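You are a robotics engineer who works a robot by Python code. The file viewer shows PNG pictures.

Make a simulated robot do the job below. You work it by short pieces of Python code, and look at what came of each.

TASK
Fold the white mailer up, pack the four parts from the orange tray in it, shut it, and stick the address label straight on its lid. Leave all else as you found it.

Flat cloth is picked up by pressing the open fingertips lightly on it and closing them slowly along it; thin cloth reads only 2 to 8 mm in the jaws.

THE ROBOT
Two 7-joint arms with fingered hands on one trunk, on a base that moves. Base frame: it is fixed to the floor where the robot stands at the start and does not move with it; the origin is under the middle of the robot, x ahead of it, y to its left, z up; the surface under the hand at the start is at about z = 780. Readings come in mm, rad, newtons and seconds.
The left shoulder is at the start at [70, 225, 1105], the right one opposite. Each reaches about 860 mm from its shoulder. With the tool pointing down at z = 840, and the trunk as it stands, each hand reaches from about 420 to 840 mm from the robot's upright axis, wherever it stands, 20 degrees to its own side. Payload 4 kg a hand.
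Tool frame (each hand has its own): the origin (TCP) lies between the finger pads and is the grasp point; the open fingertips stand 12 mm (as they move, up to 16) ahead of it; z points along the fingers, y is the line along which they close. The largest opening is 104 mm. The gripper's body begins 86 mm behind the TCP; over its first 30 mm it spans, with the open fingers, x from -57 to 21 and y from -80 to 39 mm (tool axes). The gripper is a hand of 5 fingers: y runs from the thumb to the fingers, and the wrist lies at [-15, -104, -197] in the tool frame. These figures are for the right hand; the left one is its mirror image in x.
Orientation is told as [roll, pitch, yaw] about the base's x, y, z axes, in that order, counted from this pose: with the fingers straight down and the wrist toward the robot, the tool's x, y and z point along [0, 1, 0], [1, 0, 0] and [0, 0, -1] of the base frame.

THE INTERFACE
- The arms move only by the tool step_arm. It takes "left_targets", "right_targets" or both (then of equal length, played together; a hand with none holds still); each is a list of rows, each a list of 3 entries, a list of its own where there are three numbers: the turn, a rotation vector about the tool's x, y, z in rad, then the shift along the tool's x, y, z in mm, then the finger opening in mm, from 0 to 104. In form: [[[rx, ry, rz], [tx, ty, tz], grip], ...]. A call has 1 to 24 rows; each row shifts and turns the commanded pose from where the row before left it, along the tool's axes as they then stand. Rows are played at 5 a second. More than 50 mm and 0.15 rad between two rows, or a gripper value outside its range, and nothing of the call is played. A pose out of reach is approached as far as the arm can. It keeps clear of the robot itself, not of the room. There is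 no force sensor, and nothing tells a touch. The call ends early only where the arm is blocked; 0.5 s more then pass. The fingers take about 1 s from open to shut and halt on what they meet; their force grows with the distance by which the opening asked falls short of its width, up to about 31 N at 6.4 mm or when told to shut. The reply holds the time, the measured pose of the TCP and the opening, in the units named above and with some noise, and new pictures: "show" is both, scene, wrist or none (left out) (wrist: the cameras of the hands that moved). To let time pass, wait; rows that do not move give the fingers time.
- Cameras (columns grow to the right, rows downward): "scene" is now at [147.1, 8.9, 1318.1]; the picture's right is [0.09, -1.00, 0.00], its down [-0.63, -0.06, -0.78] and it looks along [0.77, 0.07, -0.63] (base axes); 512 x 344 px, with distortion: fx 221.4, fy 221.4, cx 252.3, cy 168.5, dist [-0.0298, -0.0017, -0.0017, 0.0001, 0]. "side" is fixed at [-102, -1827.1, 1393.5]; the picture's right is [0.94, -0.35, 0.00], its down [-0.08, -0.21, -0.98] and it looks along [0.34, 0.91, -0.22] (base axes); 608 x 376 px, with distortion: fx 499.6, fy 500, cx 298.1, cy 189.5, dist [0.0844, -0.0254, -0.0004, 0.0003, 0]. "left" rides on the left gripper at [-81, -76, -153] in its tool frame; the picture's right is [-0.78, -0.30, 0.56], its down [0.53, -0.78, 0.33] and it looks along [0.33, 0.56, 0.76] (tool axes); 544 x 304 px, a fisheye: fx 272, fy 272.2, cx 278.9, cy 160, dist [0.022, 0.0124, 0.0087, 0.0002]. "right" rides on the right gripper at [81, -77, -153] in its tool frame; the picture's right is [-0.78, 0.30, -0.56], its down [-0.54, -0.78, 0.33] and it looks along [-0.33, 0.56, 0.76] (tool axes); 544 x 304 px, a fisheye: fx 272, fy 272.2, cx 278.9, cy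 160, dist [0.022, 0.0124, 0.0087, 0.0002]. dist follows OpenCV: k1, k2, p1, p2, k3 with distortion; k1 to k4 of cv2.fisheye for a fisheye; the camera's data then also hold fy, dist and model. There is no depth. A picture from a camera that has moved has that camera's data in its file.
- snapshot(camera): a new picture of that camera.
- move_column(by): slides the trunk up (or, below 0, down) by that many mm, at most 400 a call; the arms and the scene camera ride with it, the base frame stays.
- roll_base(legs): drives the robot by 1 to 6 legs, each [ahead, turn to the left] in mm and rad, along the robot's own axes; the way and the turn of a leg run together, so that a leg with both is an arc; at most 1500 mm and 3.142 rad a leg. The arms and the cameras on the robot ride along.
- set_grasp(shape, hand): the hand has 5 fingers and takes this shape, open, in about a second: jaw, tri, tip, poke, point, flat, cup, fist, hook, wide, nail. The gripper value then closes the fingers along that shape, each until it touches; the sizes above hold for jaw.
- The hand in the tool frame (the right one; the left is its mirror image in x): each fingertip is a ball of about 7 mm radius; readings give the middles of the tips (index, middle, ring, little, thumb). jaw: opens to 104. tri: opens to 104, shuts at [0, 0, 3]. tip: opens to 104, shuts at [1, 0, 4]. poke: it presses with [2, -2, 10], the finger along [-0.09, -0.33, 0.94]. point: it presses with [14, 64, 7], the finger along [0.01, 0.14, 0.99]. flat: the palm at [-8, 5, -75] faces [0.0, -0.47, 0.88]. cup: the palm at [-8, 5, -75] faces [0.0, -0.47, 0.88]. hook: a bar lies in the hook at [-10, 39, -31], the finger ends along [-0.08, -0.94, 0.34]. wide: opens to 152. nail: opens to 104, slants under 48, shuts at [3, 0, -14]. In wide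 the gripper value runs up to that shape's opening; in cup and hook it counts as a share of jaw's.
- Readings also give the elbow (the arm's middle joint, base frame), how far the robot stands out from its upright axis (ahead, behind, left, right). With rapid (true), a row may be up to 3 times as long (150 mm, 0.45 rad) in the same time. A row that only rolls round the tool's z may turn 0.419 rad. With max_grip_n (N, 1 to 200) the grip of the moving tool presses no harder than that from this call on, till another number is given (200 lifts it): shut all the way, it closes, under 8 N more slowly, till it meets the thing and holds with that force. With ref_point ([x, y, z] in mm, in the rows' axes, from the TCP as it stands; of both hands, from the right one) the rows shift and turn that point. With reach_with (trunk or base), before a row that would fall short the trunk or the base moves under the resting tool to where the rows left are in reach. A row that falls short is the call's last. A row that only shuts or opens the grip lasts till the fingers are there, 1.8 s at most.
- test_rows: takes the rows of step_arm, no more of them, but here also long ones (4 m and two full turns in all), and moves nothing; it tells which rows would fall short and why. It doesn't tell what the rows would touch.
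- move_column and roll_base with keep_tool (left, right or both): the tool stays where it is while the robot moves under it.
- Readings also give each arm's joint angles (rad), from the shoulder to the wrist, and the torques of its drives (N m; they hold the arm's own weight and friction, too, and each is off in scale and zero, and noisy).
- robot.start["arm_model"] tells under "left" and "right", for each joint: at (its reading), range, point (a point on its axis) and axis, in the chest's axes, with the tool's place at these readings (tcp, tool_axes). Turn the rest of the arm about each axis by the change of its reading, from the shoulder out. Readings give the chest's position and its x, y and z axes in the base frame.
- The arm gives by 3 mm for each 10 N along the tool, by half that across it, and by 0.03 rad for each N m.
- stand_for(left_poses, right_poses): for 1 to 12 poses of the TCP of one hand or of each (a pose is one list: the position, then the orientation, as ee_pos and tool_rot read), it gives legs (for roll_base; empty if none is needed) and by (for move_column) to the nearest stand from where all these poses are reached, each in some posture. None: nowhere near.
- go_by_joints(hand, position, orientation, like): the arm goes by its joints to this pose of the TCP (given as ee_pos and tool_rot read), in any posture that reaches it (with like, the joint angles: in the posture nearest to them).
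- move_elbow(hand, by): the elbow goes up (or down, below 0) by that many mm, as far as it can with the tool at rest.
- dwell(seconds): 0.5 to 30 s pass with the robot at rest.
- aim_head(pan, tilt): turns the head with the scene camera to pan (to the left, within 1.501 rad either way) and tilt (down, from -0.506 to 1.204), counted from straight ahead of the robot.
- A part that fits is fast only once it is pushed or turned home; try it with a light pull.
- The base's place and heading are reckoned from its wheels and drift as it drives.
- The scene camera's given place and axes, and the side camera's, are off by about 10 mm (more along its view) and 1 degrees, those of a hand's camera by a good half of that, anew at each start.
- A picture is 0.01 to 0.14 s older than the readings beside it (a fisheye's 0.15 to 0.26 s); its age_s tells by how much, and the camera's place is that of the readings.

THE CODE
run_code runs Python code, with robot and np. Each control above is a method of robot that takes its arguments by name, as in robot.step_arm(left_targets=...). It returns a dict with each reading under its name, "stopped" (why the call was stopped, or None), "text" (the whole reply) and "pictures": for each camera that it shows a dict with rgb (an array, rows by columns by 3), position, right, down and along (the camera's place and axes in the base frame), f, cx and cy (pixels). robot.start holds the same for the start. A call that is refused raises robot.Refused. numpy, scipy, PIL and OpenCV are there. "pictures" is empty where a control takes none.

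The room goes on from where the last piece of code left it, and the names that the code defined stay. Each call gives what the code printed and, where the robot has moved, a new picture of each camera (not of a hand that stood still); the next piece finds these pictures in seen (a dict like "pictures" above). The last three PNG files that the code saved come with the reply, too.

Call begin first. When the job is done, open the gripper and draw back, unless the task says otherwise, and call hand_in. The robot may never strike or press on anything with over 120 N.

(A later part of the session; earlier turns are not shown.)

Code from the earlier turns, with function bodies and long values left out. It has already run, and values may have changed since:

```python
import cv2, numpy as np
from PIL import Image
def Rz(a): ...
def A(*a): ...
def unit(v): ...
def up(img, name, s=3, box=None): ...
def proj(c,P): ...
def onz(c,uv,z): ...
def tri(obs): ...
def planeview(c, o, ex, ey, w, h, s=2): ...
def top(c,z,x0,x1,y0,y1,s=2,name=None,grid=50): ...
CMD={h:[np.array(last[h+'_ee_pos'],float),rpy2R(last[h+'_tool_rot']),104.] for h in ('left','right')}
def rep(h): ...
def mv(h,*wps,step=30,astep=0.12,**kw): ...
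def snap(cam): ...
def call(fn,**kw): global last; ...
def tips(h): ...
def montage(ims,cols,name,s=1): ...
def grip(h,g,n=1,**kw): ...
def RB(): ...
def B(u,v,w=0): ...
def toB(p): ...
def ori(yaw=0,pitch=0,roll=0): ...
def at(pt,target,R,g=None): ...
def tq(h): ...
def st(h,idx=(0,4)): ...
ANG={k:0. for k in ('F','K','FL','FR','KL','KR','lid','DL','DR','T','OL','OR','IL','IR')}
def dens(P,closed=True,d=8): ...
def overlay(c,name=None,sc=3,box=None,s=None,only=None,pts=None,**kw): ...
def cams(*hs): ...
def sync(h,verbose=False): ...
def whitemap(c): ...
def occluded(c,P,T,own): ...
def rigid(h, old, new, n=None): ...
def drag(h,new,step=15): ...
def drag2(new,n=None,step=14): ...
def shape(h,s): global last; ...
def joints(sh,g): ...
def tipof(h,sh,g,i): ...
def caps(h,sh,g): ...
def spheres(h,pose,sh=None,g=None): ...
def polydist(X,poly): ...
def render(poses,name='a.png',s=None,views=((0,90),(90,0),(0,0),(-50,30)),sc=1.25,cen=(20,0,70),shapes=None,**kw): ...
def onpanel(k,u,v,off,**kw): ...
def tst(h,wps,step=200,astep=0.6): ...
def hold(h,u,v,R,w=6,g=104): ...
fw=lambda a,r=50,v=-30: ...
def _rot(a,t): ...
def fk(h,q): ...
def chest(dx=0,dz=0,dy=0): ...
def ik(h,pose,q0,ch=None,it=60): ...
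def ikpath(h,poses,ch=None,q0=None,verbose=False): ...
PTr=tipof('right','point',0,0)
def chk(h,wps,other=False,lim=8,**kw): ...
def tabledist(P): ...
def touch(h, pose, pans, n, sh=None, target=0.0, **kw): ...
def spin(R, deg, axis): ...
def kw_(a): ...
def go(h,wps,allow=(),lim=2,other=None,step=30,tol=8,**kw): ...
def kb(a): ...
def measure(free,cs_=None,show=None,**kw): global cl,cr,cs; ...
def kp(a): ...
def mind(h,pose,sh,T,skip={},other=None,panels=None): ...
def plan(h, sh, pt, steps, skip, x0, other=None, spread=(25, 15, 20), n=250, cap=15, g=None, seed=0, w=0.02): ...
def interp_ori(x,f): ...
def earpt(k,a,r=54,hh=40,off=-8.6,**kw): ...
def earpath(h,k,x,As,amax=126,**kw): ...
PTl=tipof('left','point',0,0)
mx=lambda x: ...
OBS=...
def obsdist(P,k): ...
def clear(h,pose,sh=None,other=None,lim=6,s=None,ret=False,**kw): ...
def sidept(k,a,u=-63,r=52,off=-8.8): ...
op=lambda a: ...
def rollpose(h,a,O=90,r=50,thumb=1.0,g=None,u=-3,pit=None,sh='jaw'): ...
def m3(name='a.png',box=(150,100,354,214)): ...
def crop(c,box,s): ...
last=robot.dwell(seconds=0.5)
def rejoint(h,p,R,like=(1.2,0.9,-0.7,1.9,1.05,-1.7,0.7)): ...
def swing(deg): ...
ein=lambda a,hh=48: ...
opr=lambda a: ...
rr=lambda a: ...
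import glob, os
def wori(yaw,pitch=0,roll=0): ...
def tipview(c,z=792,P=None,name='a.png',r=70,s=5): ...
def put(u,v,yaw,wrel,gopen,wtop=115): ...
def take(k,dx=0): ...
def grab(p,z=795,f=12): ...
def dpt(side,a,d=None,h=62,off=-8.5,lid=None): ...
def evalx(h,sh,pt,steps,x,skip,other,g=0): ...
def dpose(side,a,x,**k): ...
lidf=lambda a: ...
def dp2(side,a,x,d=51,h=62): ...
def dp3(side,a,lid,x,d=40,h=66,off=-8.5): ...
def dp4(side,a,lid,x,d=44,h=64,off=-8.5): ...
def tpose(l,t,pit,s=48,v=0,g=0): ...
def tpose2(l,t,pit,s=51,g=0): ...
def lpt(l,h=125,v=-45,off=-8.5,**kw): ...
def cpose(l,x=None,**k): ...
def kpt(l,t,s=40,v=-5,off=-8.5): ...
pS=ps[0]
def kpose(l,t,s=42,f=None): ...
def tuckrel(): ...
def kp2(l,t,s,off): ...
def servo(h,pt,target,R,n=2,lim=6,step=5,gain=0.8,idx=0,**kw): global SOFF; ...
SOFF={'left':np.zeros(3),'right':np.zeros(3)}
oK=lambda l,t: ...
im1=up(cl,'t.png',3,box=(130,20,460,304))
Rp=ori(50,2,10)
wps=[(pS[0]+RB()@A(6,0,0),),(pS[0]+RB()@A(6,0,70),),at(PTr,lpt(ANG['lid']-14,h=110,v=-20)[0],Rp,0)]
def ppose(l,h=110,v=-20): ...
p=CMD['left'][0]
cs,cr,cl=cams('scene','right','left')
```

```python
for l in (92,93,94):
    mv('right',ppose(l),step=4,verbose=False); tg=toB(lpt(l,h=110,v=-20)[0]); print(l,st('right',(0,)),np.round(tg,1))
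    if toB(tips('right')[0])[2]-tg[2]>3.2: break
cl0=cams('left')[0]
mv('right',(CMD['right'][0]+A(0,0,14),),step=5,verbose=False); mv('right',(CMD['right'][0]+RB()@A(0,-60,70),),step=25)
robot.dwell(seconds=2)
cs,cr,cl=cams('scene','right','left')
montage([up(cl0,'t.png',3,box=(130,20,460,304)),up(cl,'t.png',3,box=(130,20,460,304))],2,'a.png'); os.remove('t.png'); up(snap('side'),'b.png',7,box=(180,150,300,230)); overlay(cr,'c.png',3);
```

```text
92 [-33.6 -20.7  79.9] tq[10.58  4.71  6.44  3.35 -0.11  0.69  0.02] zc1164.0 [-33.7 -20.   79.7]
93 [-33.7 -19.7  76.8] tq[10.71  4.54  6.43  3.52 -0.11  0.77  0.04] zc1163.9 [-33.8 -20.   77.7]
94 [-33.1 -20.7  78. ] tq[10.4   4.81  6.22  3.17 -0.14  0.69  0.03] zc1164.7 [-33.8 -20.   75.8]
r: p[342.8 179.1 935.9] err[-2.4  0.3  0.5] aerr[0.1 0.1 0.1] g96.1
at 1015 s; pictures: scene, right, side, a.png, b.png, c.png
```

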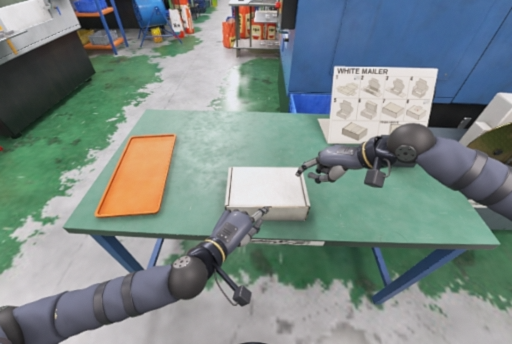

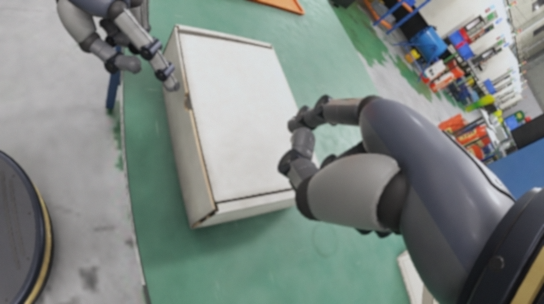

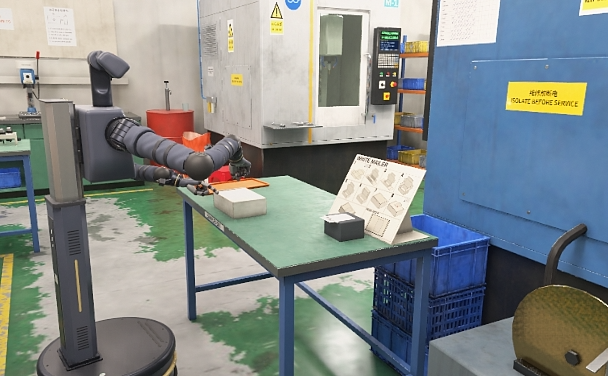

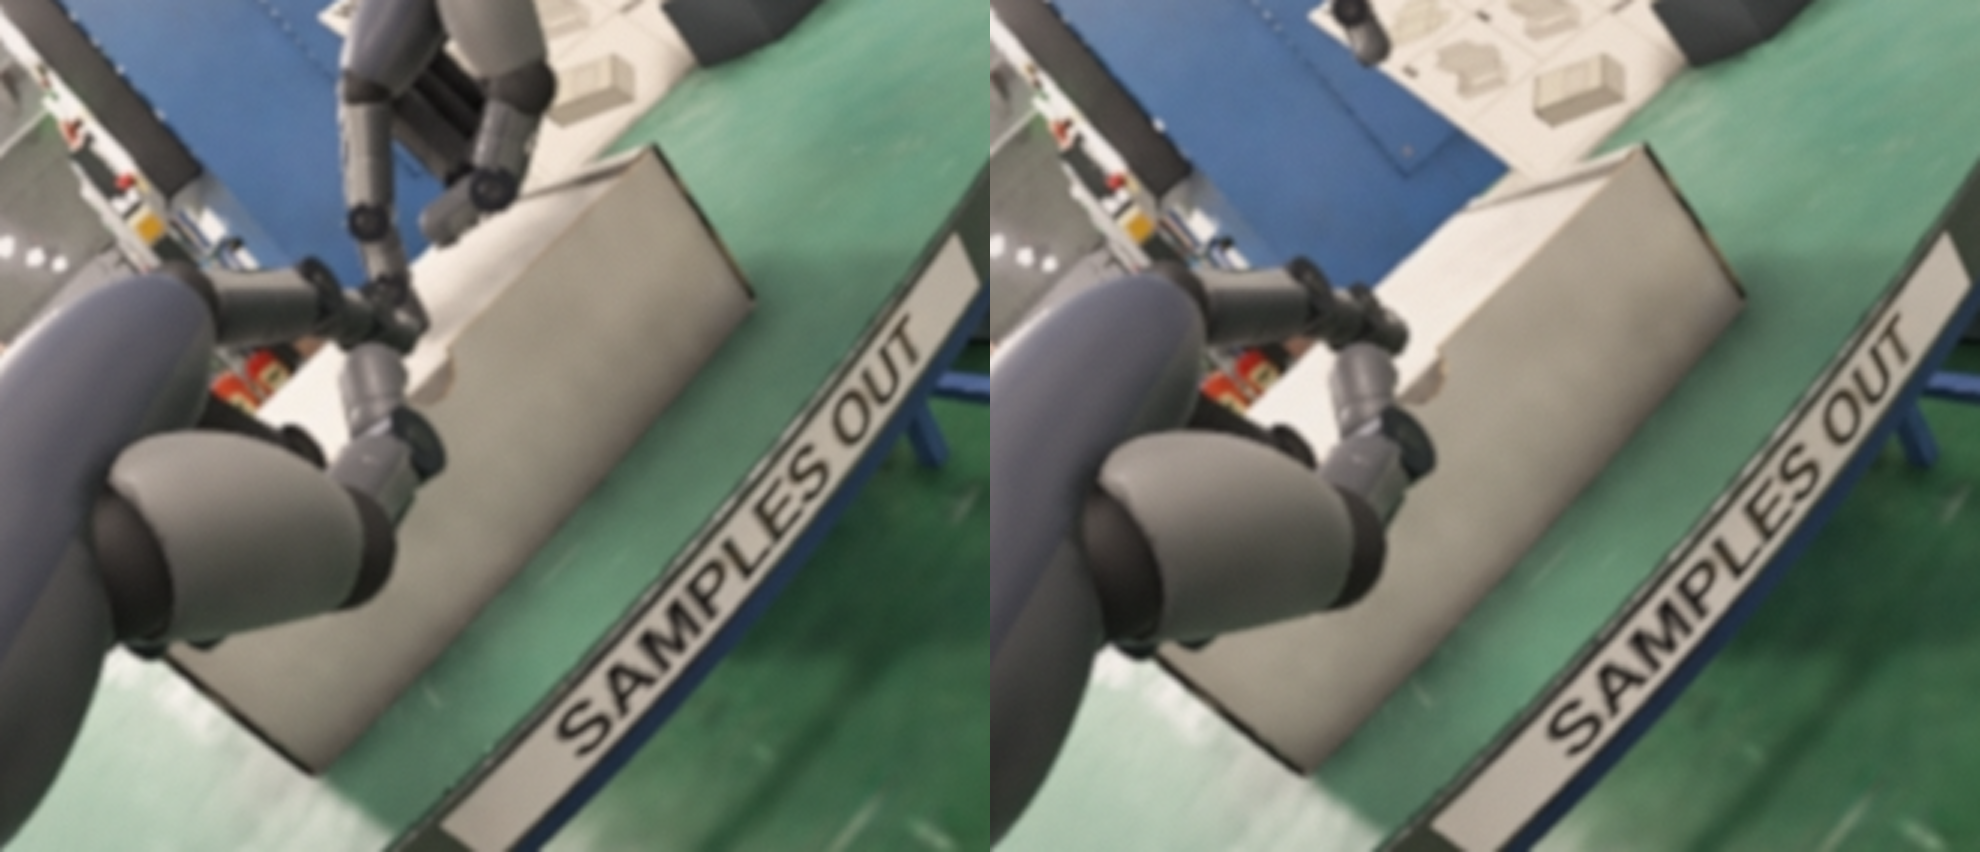

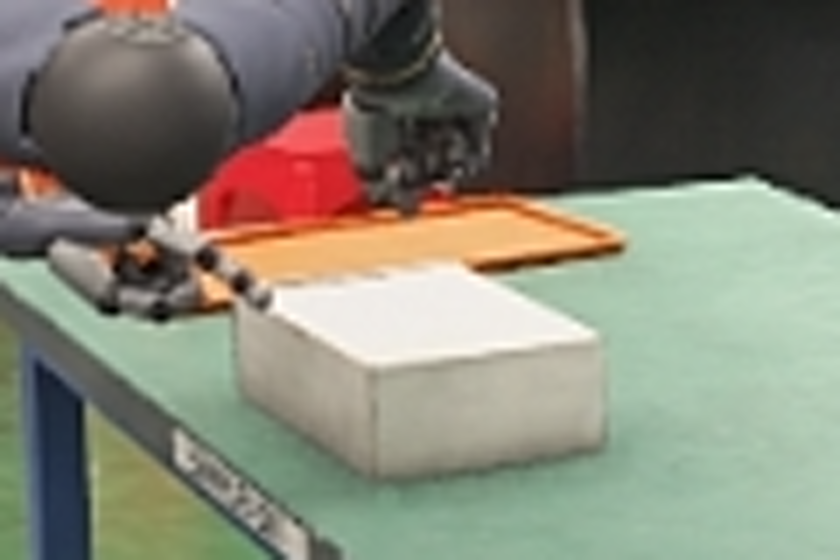

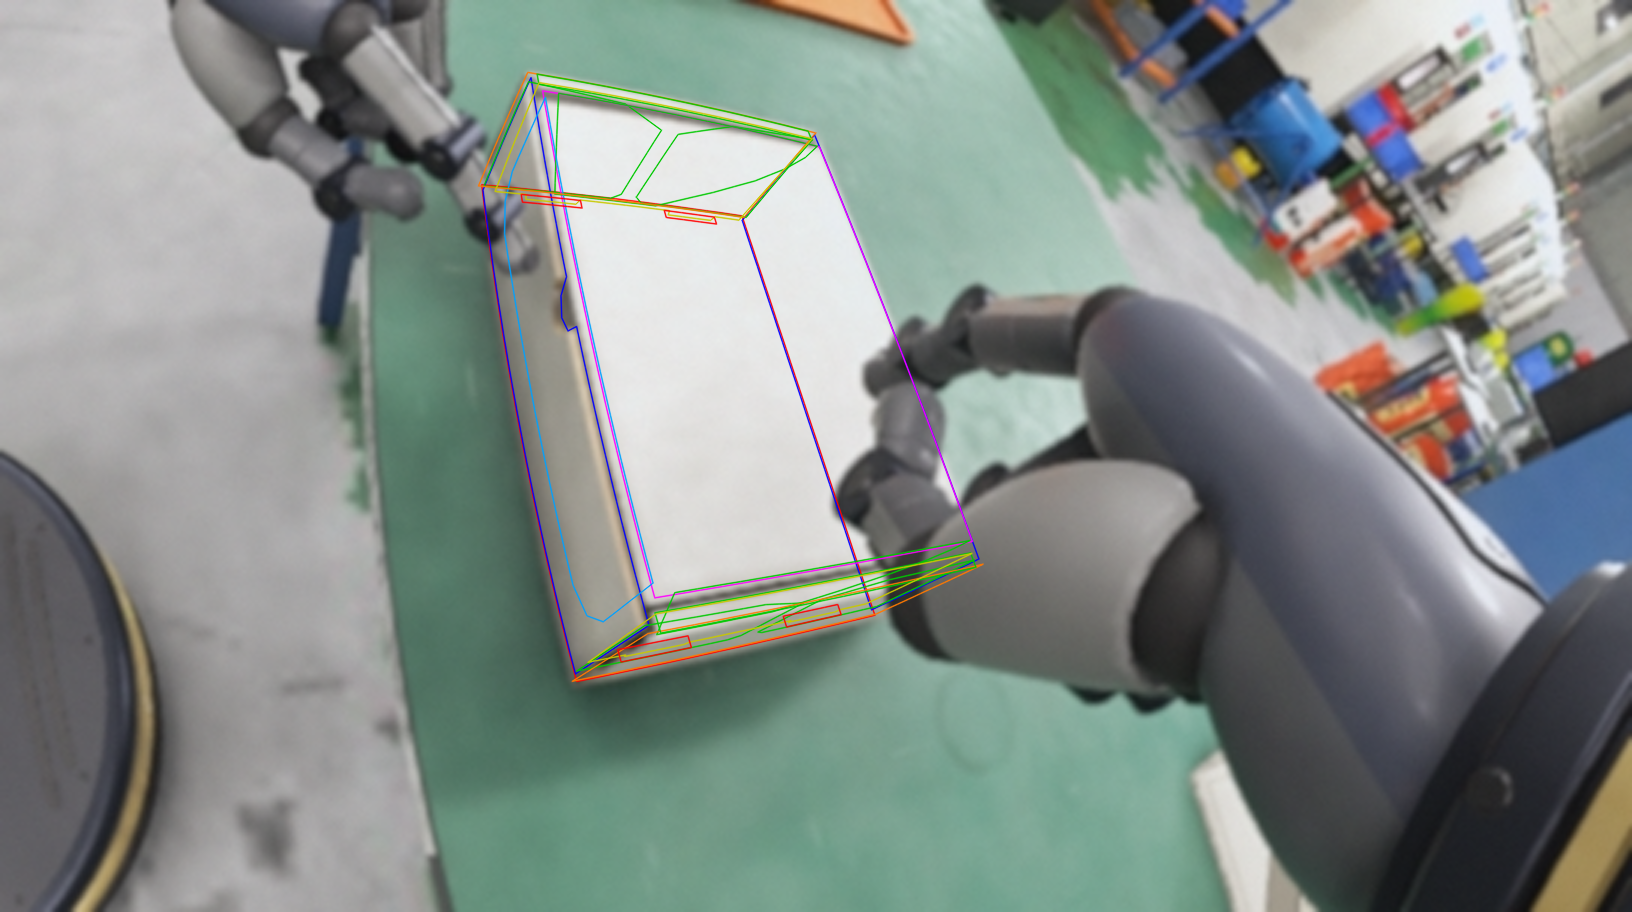

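```python
ANG['lid']=91; ANG['T']=90
go('left',[(CMD['left'][0]+A(0,20,60),),(B(-40,200,220),ori(-45,-15))],step=35)
go('right',[(B(-20,-250,230),ori(35,-10))],step=35)
grip('right',60); shape('right','tri')
x,y,h=last['robot x, y, heading']; tx,ty=-130,75
a=np.arctan2(ty-y,tx-x); d=np.hypot(tx-x,ty-y); print(a,d)
# back off first, so that the turn to the right is small
x2,y2=x-130*np.cos(h),y-130*np.sin(h); a=np.arctan2(ty-y2,tx-x2); d=np.hypot(tx-x2,ty-y2); print(a,d)
print(rep('left'),rep('right'),last['left_elbow'],last['right_elbow'])
call('roll_base',legs=[[-130,0],[0,float(a-h)],[float(d),0],[0,float(0.125-a)]]); sync('left'); sync('right'); print(last['robot x, y, heading'])
call('aim_head',pan=-0.2,tilt=0.6)
cs,cr,cl=cams('scene','right','left'); up(cs,'a.png',3); print(rep('left'),rep('right'))
```

```text
l: p[ 306.2  514.2 1003.3] err[-1.  -0.2  2.3] aerr[-0.1  0.1  0. ] g0.0
r: p[ 406.3   74.4 1012. ] err[-0.3 -0.6  1. ] aerr[-0.1 -0.1 -0.1] g96.1
-1.200949298185832 193.37554136963652
-0.634140006916571 241.35914388353538
l: p[ 306.1  514.  1002.9] err[-1.1 -0.4  1.9] aerr[-0.1  0.1  0.2] g0.0 r: p[ 405.    75.9 1011.8] err[-1.6  0.9  0.8] aerr[-0.1 -0.1 -0. ] g92.9 [-64.4, 794.3, 1147.7] [89.1, -231.7, 1136.1]
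[-124.9, 69.2, 0.126]
l: p[ 416.6  242.  1001.8] err[ 0.1 -0.9  1.3] aerr[ 0.   0.  -0.1] g0.0 r: p[ 442.5 -208.5 1010. ] err[-0.5 -1.2 -1.2] aerr[0.1 0.  0. ] g101.6
at 1033 s; pictures: scene, right, left, side, a.png
```

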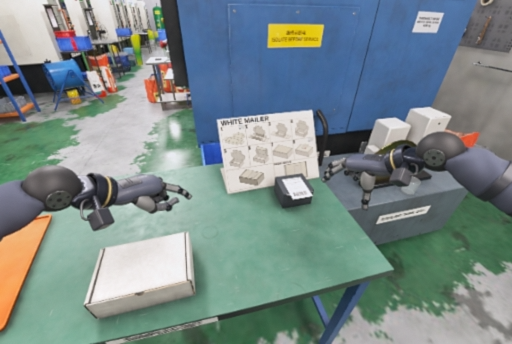

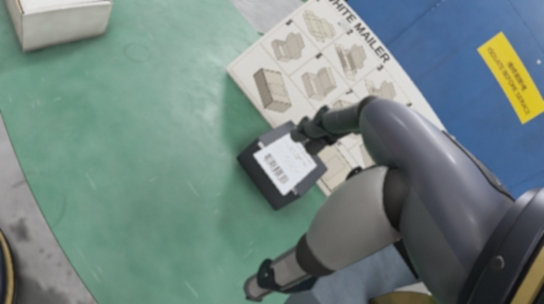

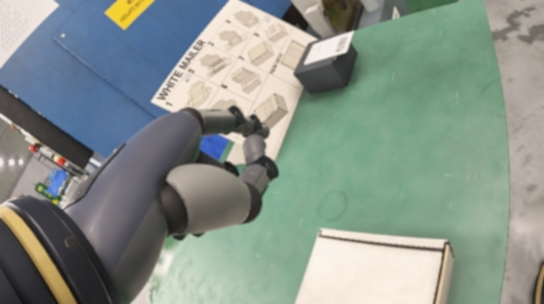

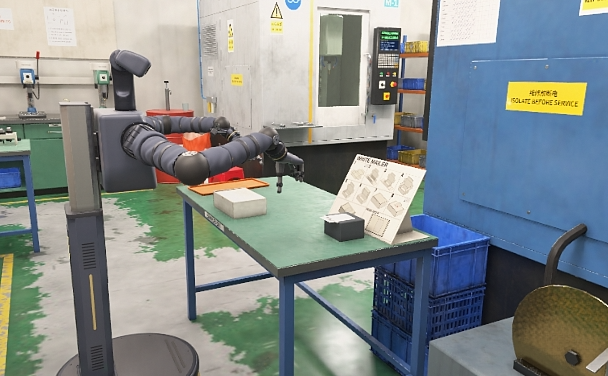

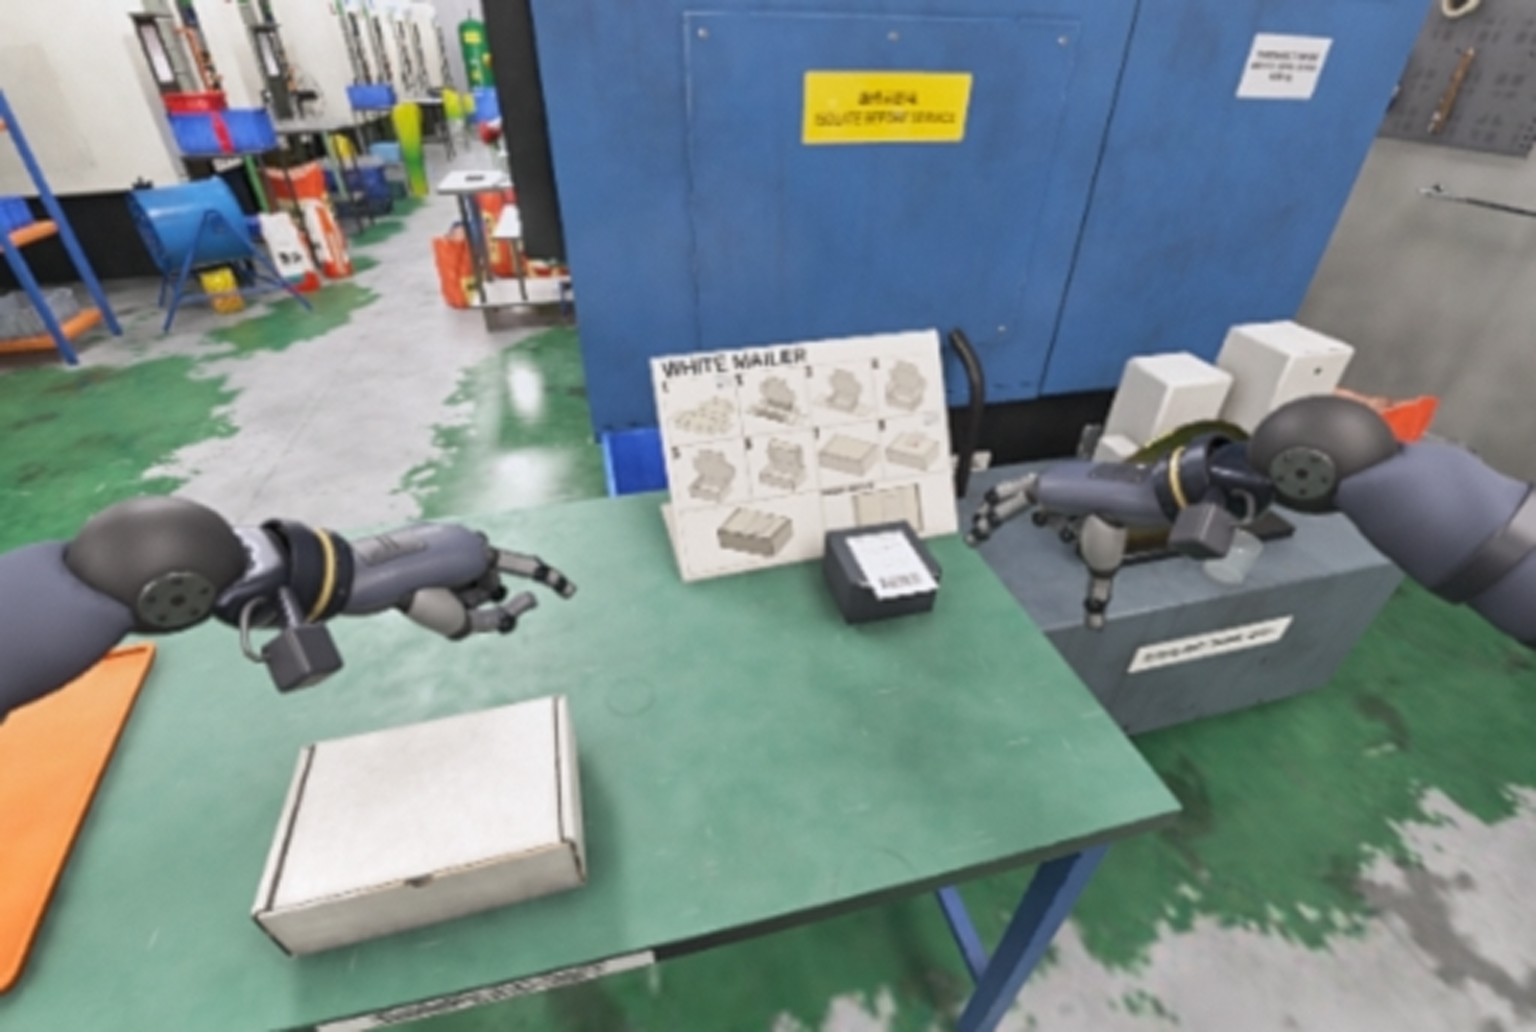

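```python
print(OBS)
wps=[(A(560,-280,990),wori(10,-10),20),(A(680,-300,940),wori(7,-15),10)]
print(chk('right',wps),tst('right',wps))
go('right',wps,step=35)
cA=cams('right')[0]; up(cA,'a.png',3.5)
go('right',[(A(560,-300,890),wori(7,-35),10)],step=35)
cB=cams('right')[0]; up(cB,'b.png',3.5)
print(cA['position'],cB['position'],last['right_joint angles'])
```

```text
{'tray': ([(680, 775), (625, 970), (210, 850), (268, 645)], 812), 'disp': ([(598, -85), (760, -70), (785, -235), (620, -255)], 856), 'card': ([(728, 112), (935, 150), (1010, -280), (812, -322)], 1060)}
clear every row is in reach
r: p[ 677.3 -301.5  939.1] err[-2.7 -1.5 -0.9] aerr[-0.1  0.1  0.1] g10.5
r: p[ 557.5 -298.8  890.3] err[-2.5  1.2  0.3] aerr[0.1 0.  0.1] g9.5
[ 553.78  -234.358 1059.082] [ 401.327 -236.685  964.456] [0.304, 1.162, -0.48, 1.641, 0.309, -0.318, 0.918]
at 1038 s; pictures: scene, right, side, a.png, b.png
```

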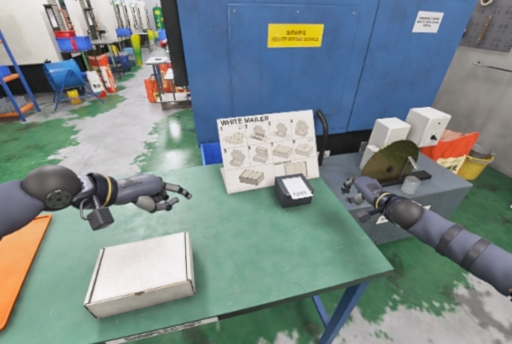

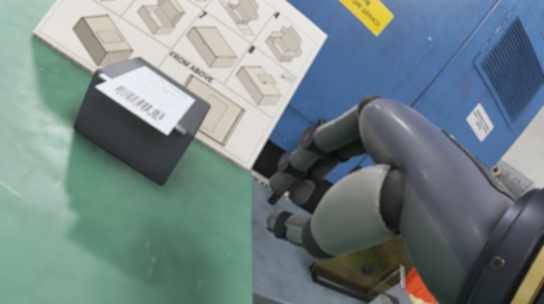

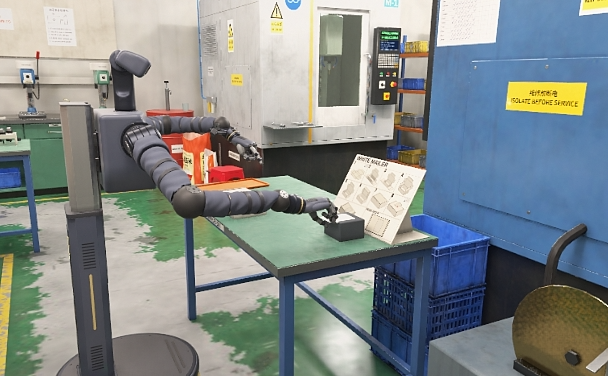

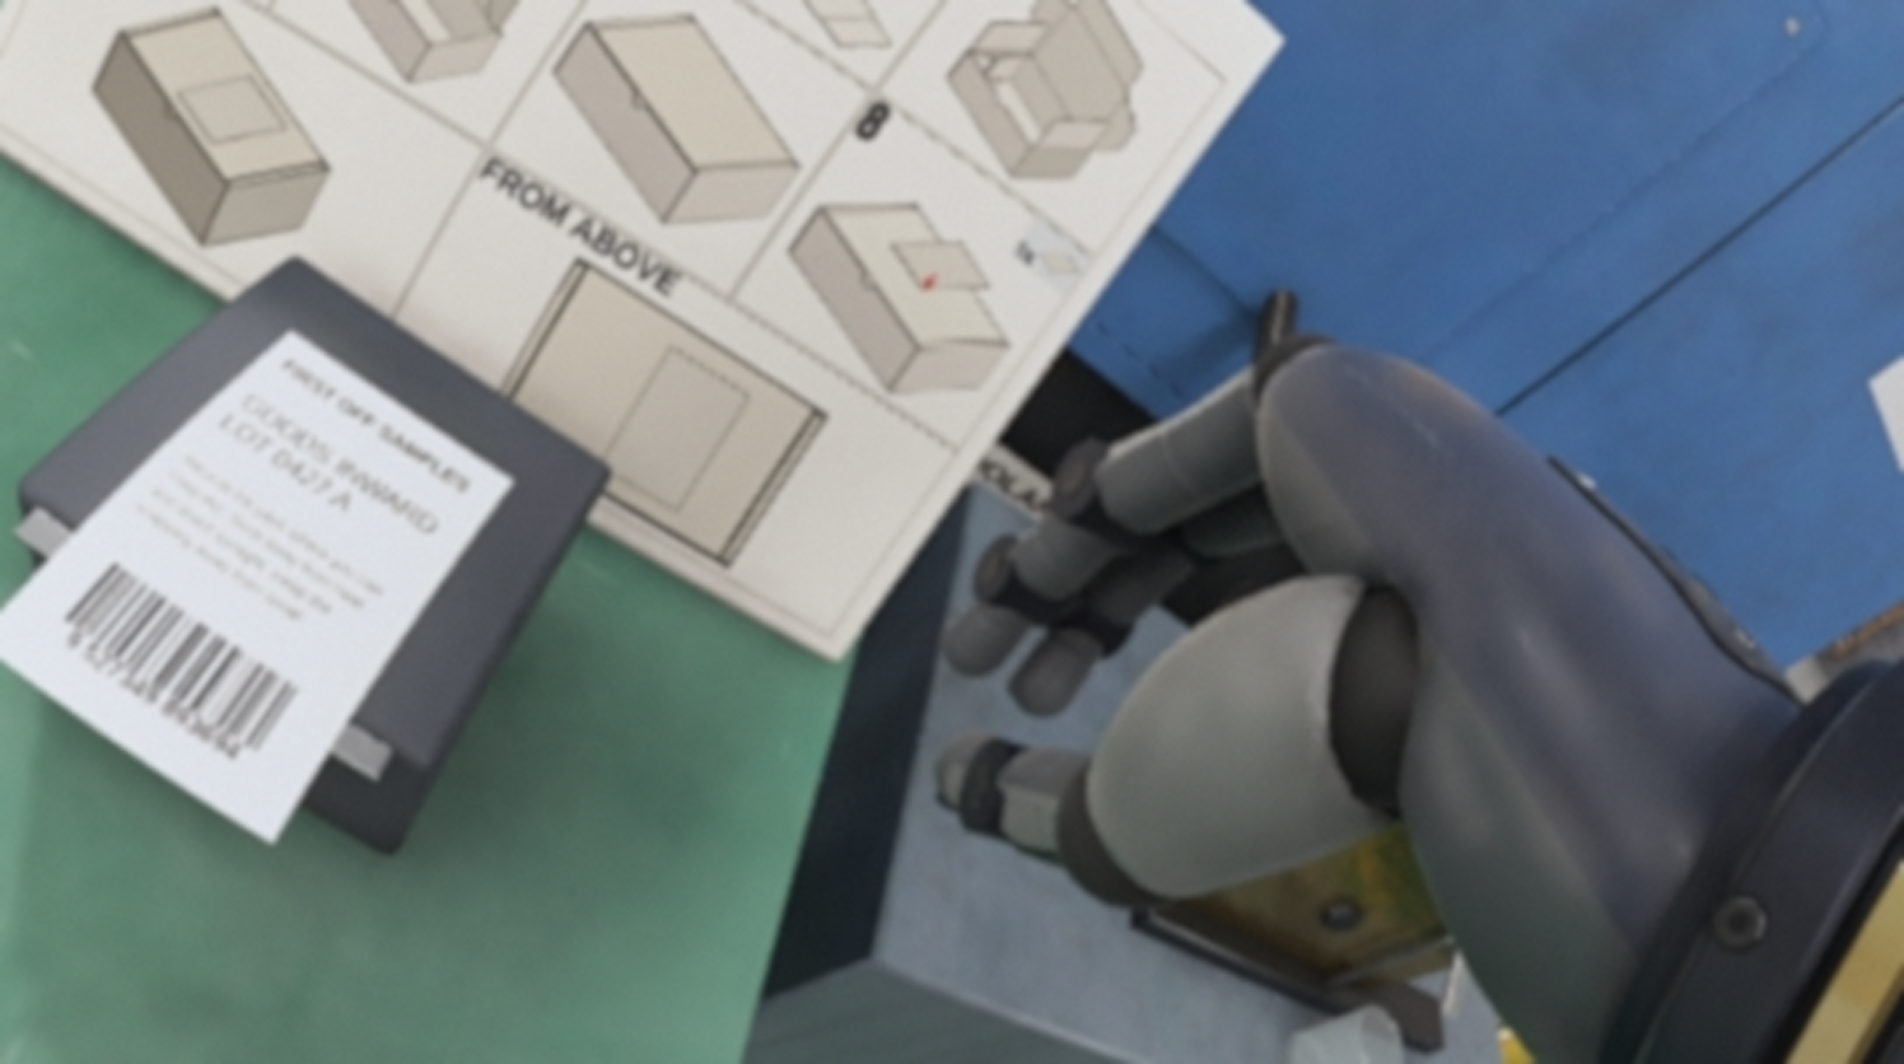

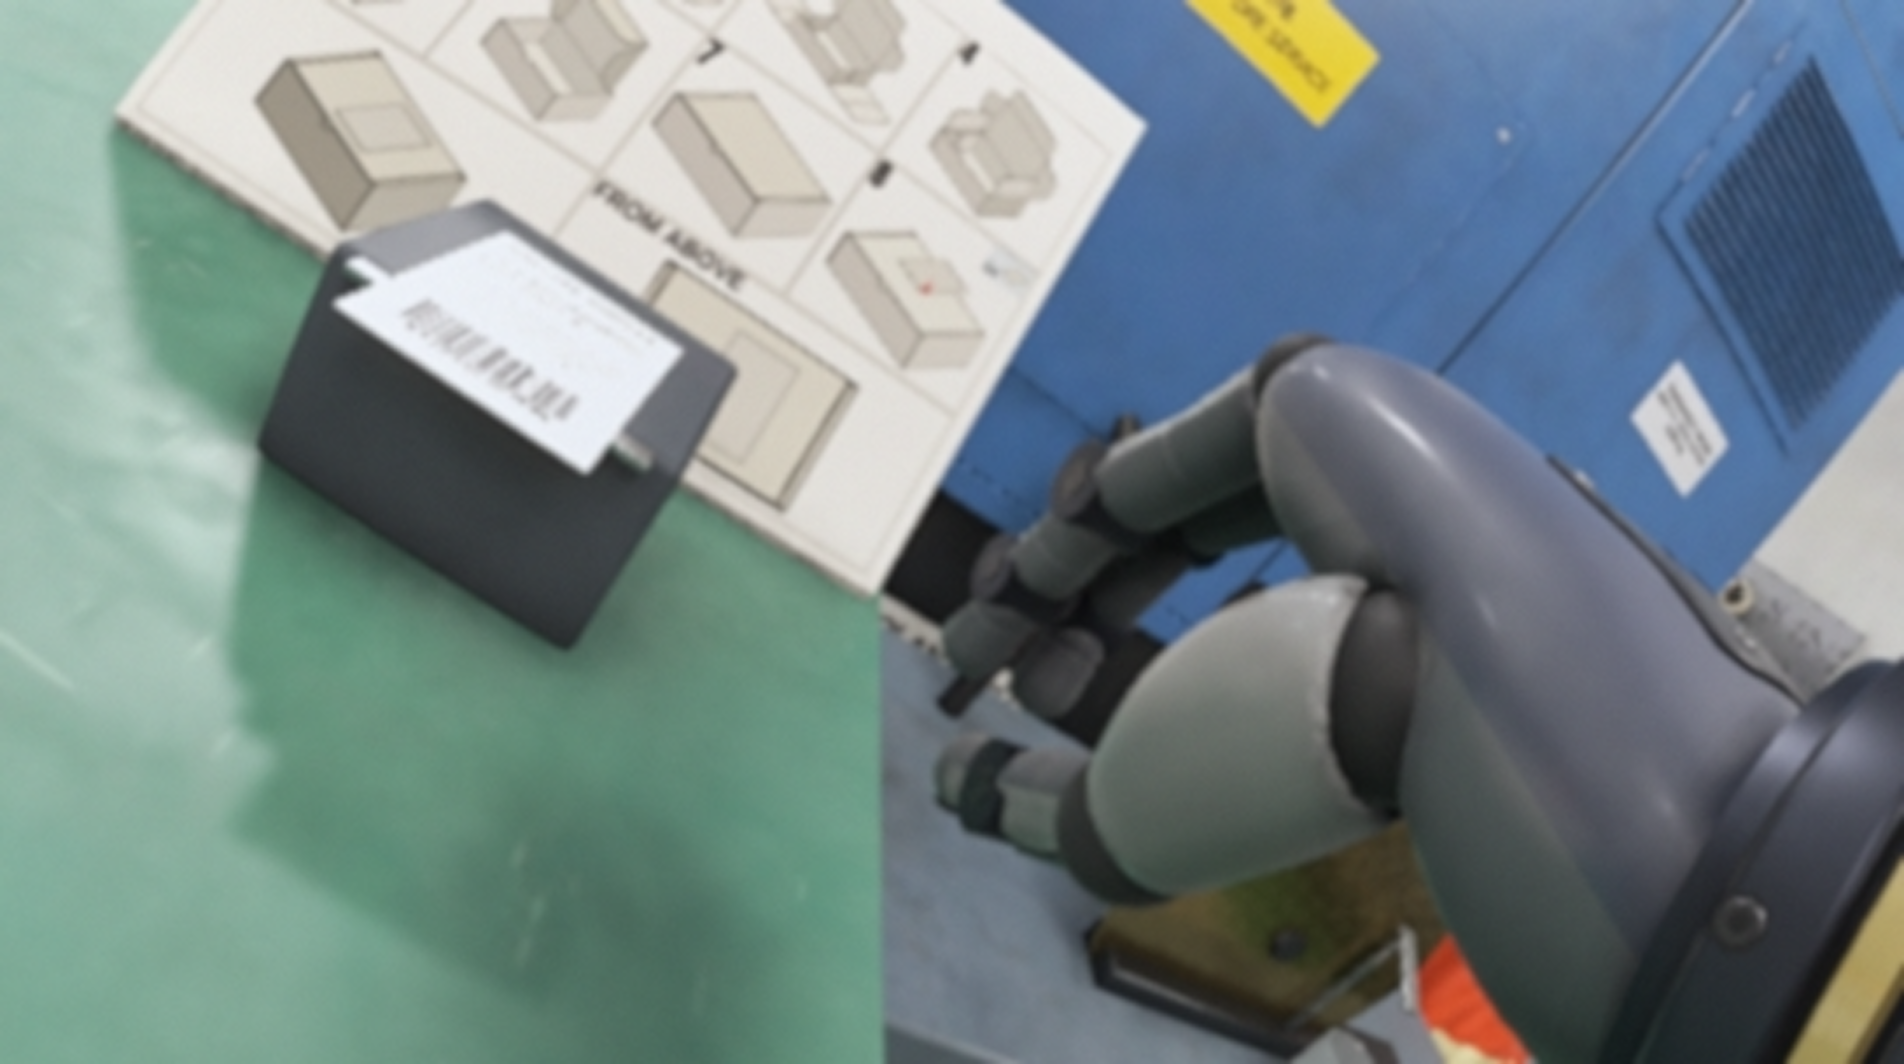

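```python
px=lambda x,y,s=3.5:((x+.5)/s-.5,(y+.5)/s-.5)
L={}
for k,a,b in (('FL',(291,331),(505,231)),('FR',(514,482),(684,351)),('NR',(274,845),(586,475)),('bar',(378,780),(648,468)),('dispBR',(393,856),(567,650))):
    L[k],e=tri([(cA,px(*a)),(cB,px(*b))]); print(k,np.round(L[k],1),np.round(e,1))
z=np.mean([L[k][2] for k in ('FL','FR','NR')]); print('NL',onz(cB,px(333,304),z))
montage([top(cA,z,580,780,-260,-70,s=4,grid=20),top(cB,z,580,780,-260,-70,s=4,grid=20)],2,'a.png')
# card: rectify the top view
P1,_=tri([(cA,px(582,259)),(cB,px(668,260))]); P2,_=tri([(cA,px(828,415)),(cB,px(858,385))]); P3,_=tri([(cA,px(727,568)),(cB,px(784,510))])
ex=unit(P2-P1); ey=unit(P3-P2); ey=unit(ey-ex*(ey@ex)); print(P1,P2,P3,np.linalg.norm(P2-P1),np.linalg.norm(P3-P2))
Image.fromarray(planeview(cA,P1-ex*15-ey*15,ex,ey,150,110,8)).save('b.png')
```

```text
FL [ 706.2 -109.6  855. ] [0.5 0.5]
FR [ 715.7 -185.5  856. ] [0.4 0.4]
NR [ 602.9 -200.5  855.5] [0.7 0.7]
bar [ 628.8 -209.   854.2] [0.7 0.7]
dispBR [ 639.2 -216.4  783. ] [1. 1.]
NL [[ 593.06  -124.984  855.496]]
[ 812.203 -140.687  852.03 ] [ 828.556 -242.938  854.55 ] [ 792.633 -249.434  797.962] 103.58093647121186 67.34134653691267
at 1038 s; pictures: a.png, b.png
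```

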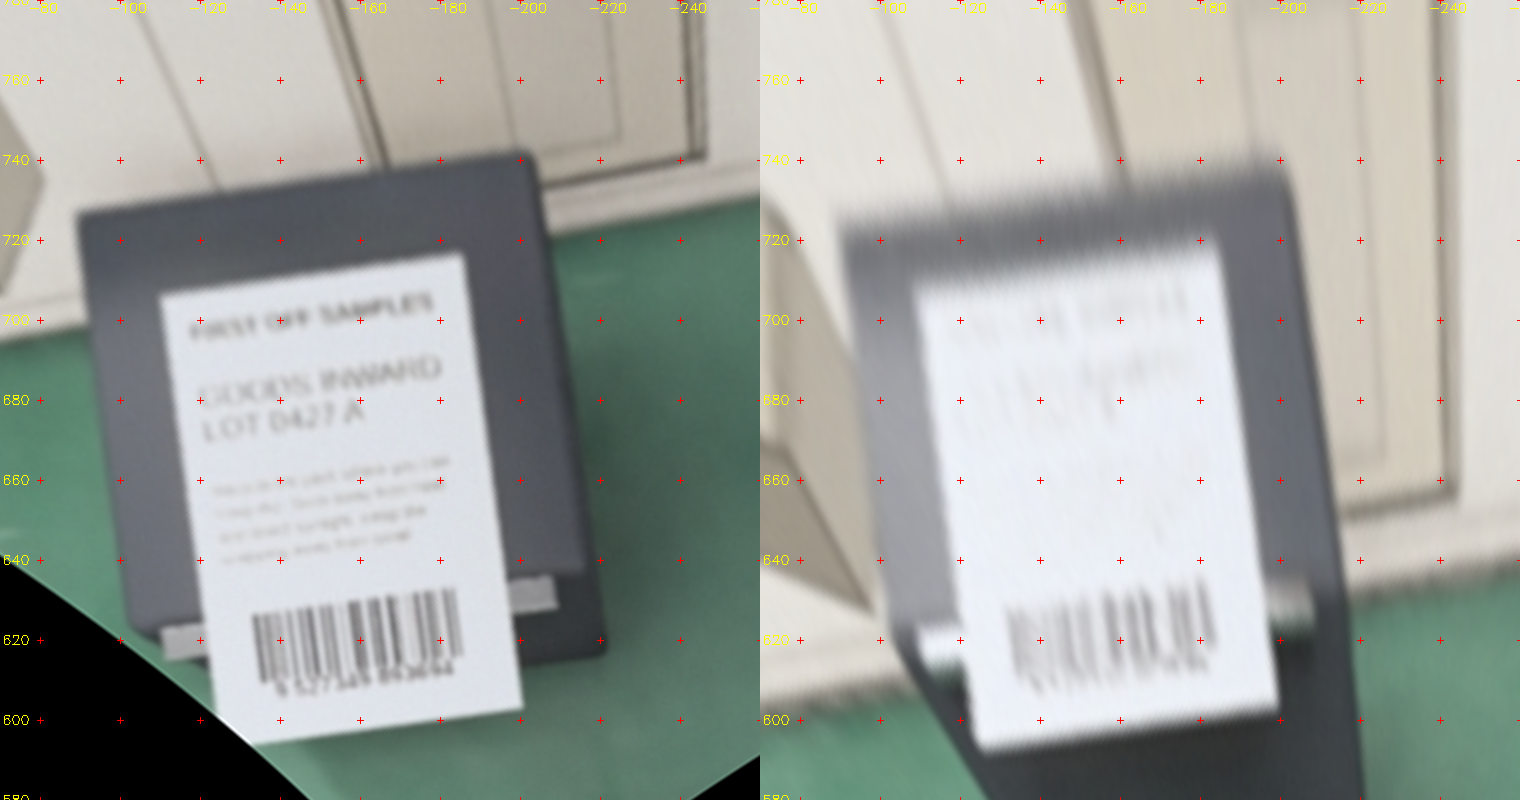

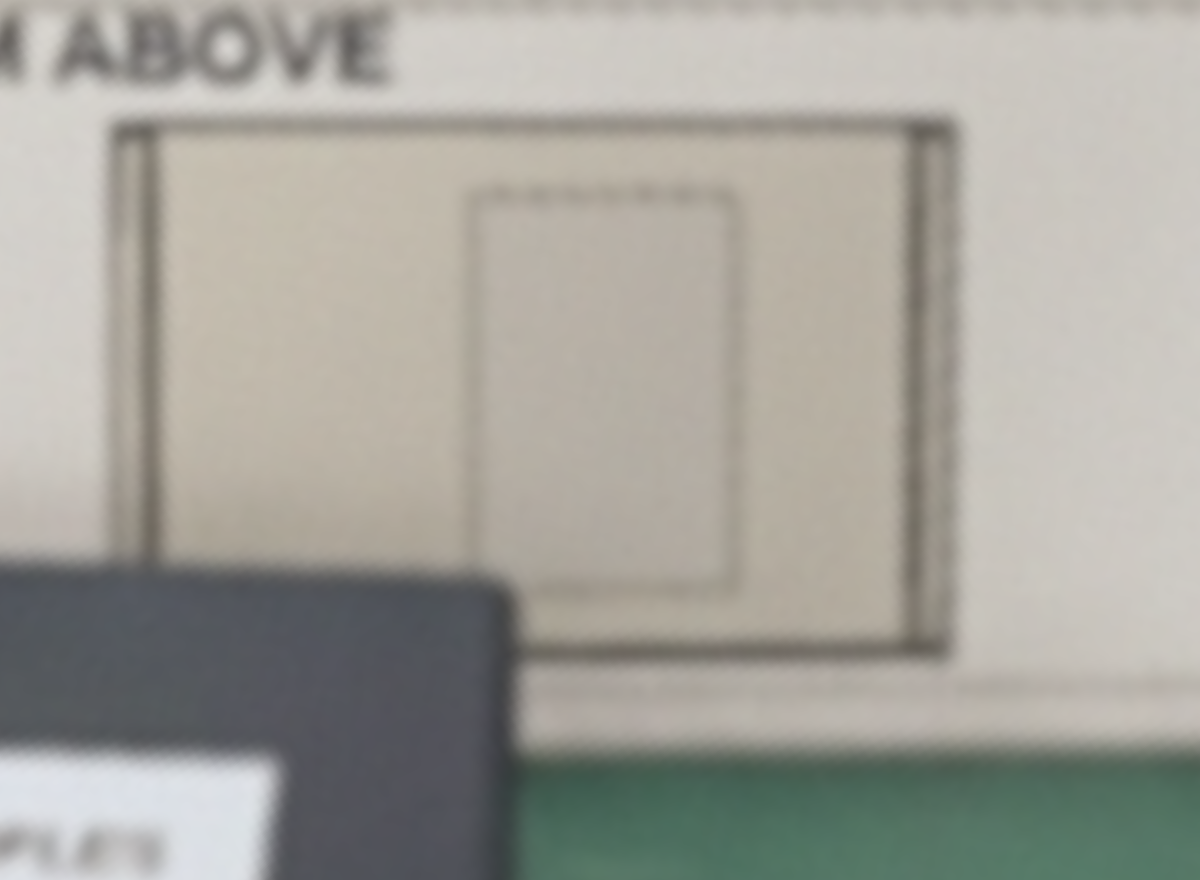

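```python
LN=A(598,-162.7,855.5); lyaw=7.4; ld=Rz(lyaw)@A(1,0,0)
RP=wori(lyaw,-62); pP=LN+ld*11.6+A(0,0,2.3)
wps=[(A(520,-230,900),wori(lyaw,-50),26),(pP-ld*60+A(0,0,5),RP,26),(pP-ld*28,RP,26)]
print(chk('right',wps),tst('right',wps+[(pP,)]))
print(ikpath('right',[wps[1],(pP,RP)]))
go('right',wps,step=30,allow=('disp',))
print(last['right_joint angles'],last['right_elbow'],np.round(tips('right')[[0,1,4]],1))
cr=cams('right')[0]
def lab(c,pts,name='a.png',sc=3.5,box=None):
    box=box or (0,0,544,304); im=cv2.resize(np.ascontiguousarray(c['rgb'][box[1]:box[3],box[0]:box[2]]),None,fx=sc,fy=sc,interpolation=cv2.INTER_CUBIC)
    for P in pts:
        uv=(proj(c,dens(np.array(P)))+.5-A(*box[:2]))*sc-.5; cv2.polylines(im,[(uv*8).astype(np.int32)],False,(255,0,0),1,cv2.LINE_AA,3)
    if name: Image.fromarray(im).save(name)
    return im
ll=Rz(lyaw)@A(0,1,0); LAB=[LN+ll*38,LN-ll*38,LN-ll*38+ld*114,LN+ll*38+ld*114]
lab(cr,[LAB]); up(snap('side'),'b.png',7,box=(270,180,400,260))
```

```text
clear every row is in reach
0/0.64 0/0.60
r: p[ 581.7 -163.1  856.2] err[-0.   1.7 -1.6] aerr[-0.2  0.1 -0.1] g23.6
[0.152, 0.26, 0.042, 1.491, -0.496, 0.094, 0.752] [51.9, -223.8, 852.1] [[ 593.8 -152.2  871.8]
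 [ 595.4 -170.4  872.3]
 [ 575.1 -164.2  836.7]]
at 1040 s; pictures: scene, right, side, a.png, b.png
```

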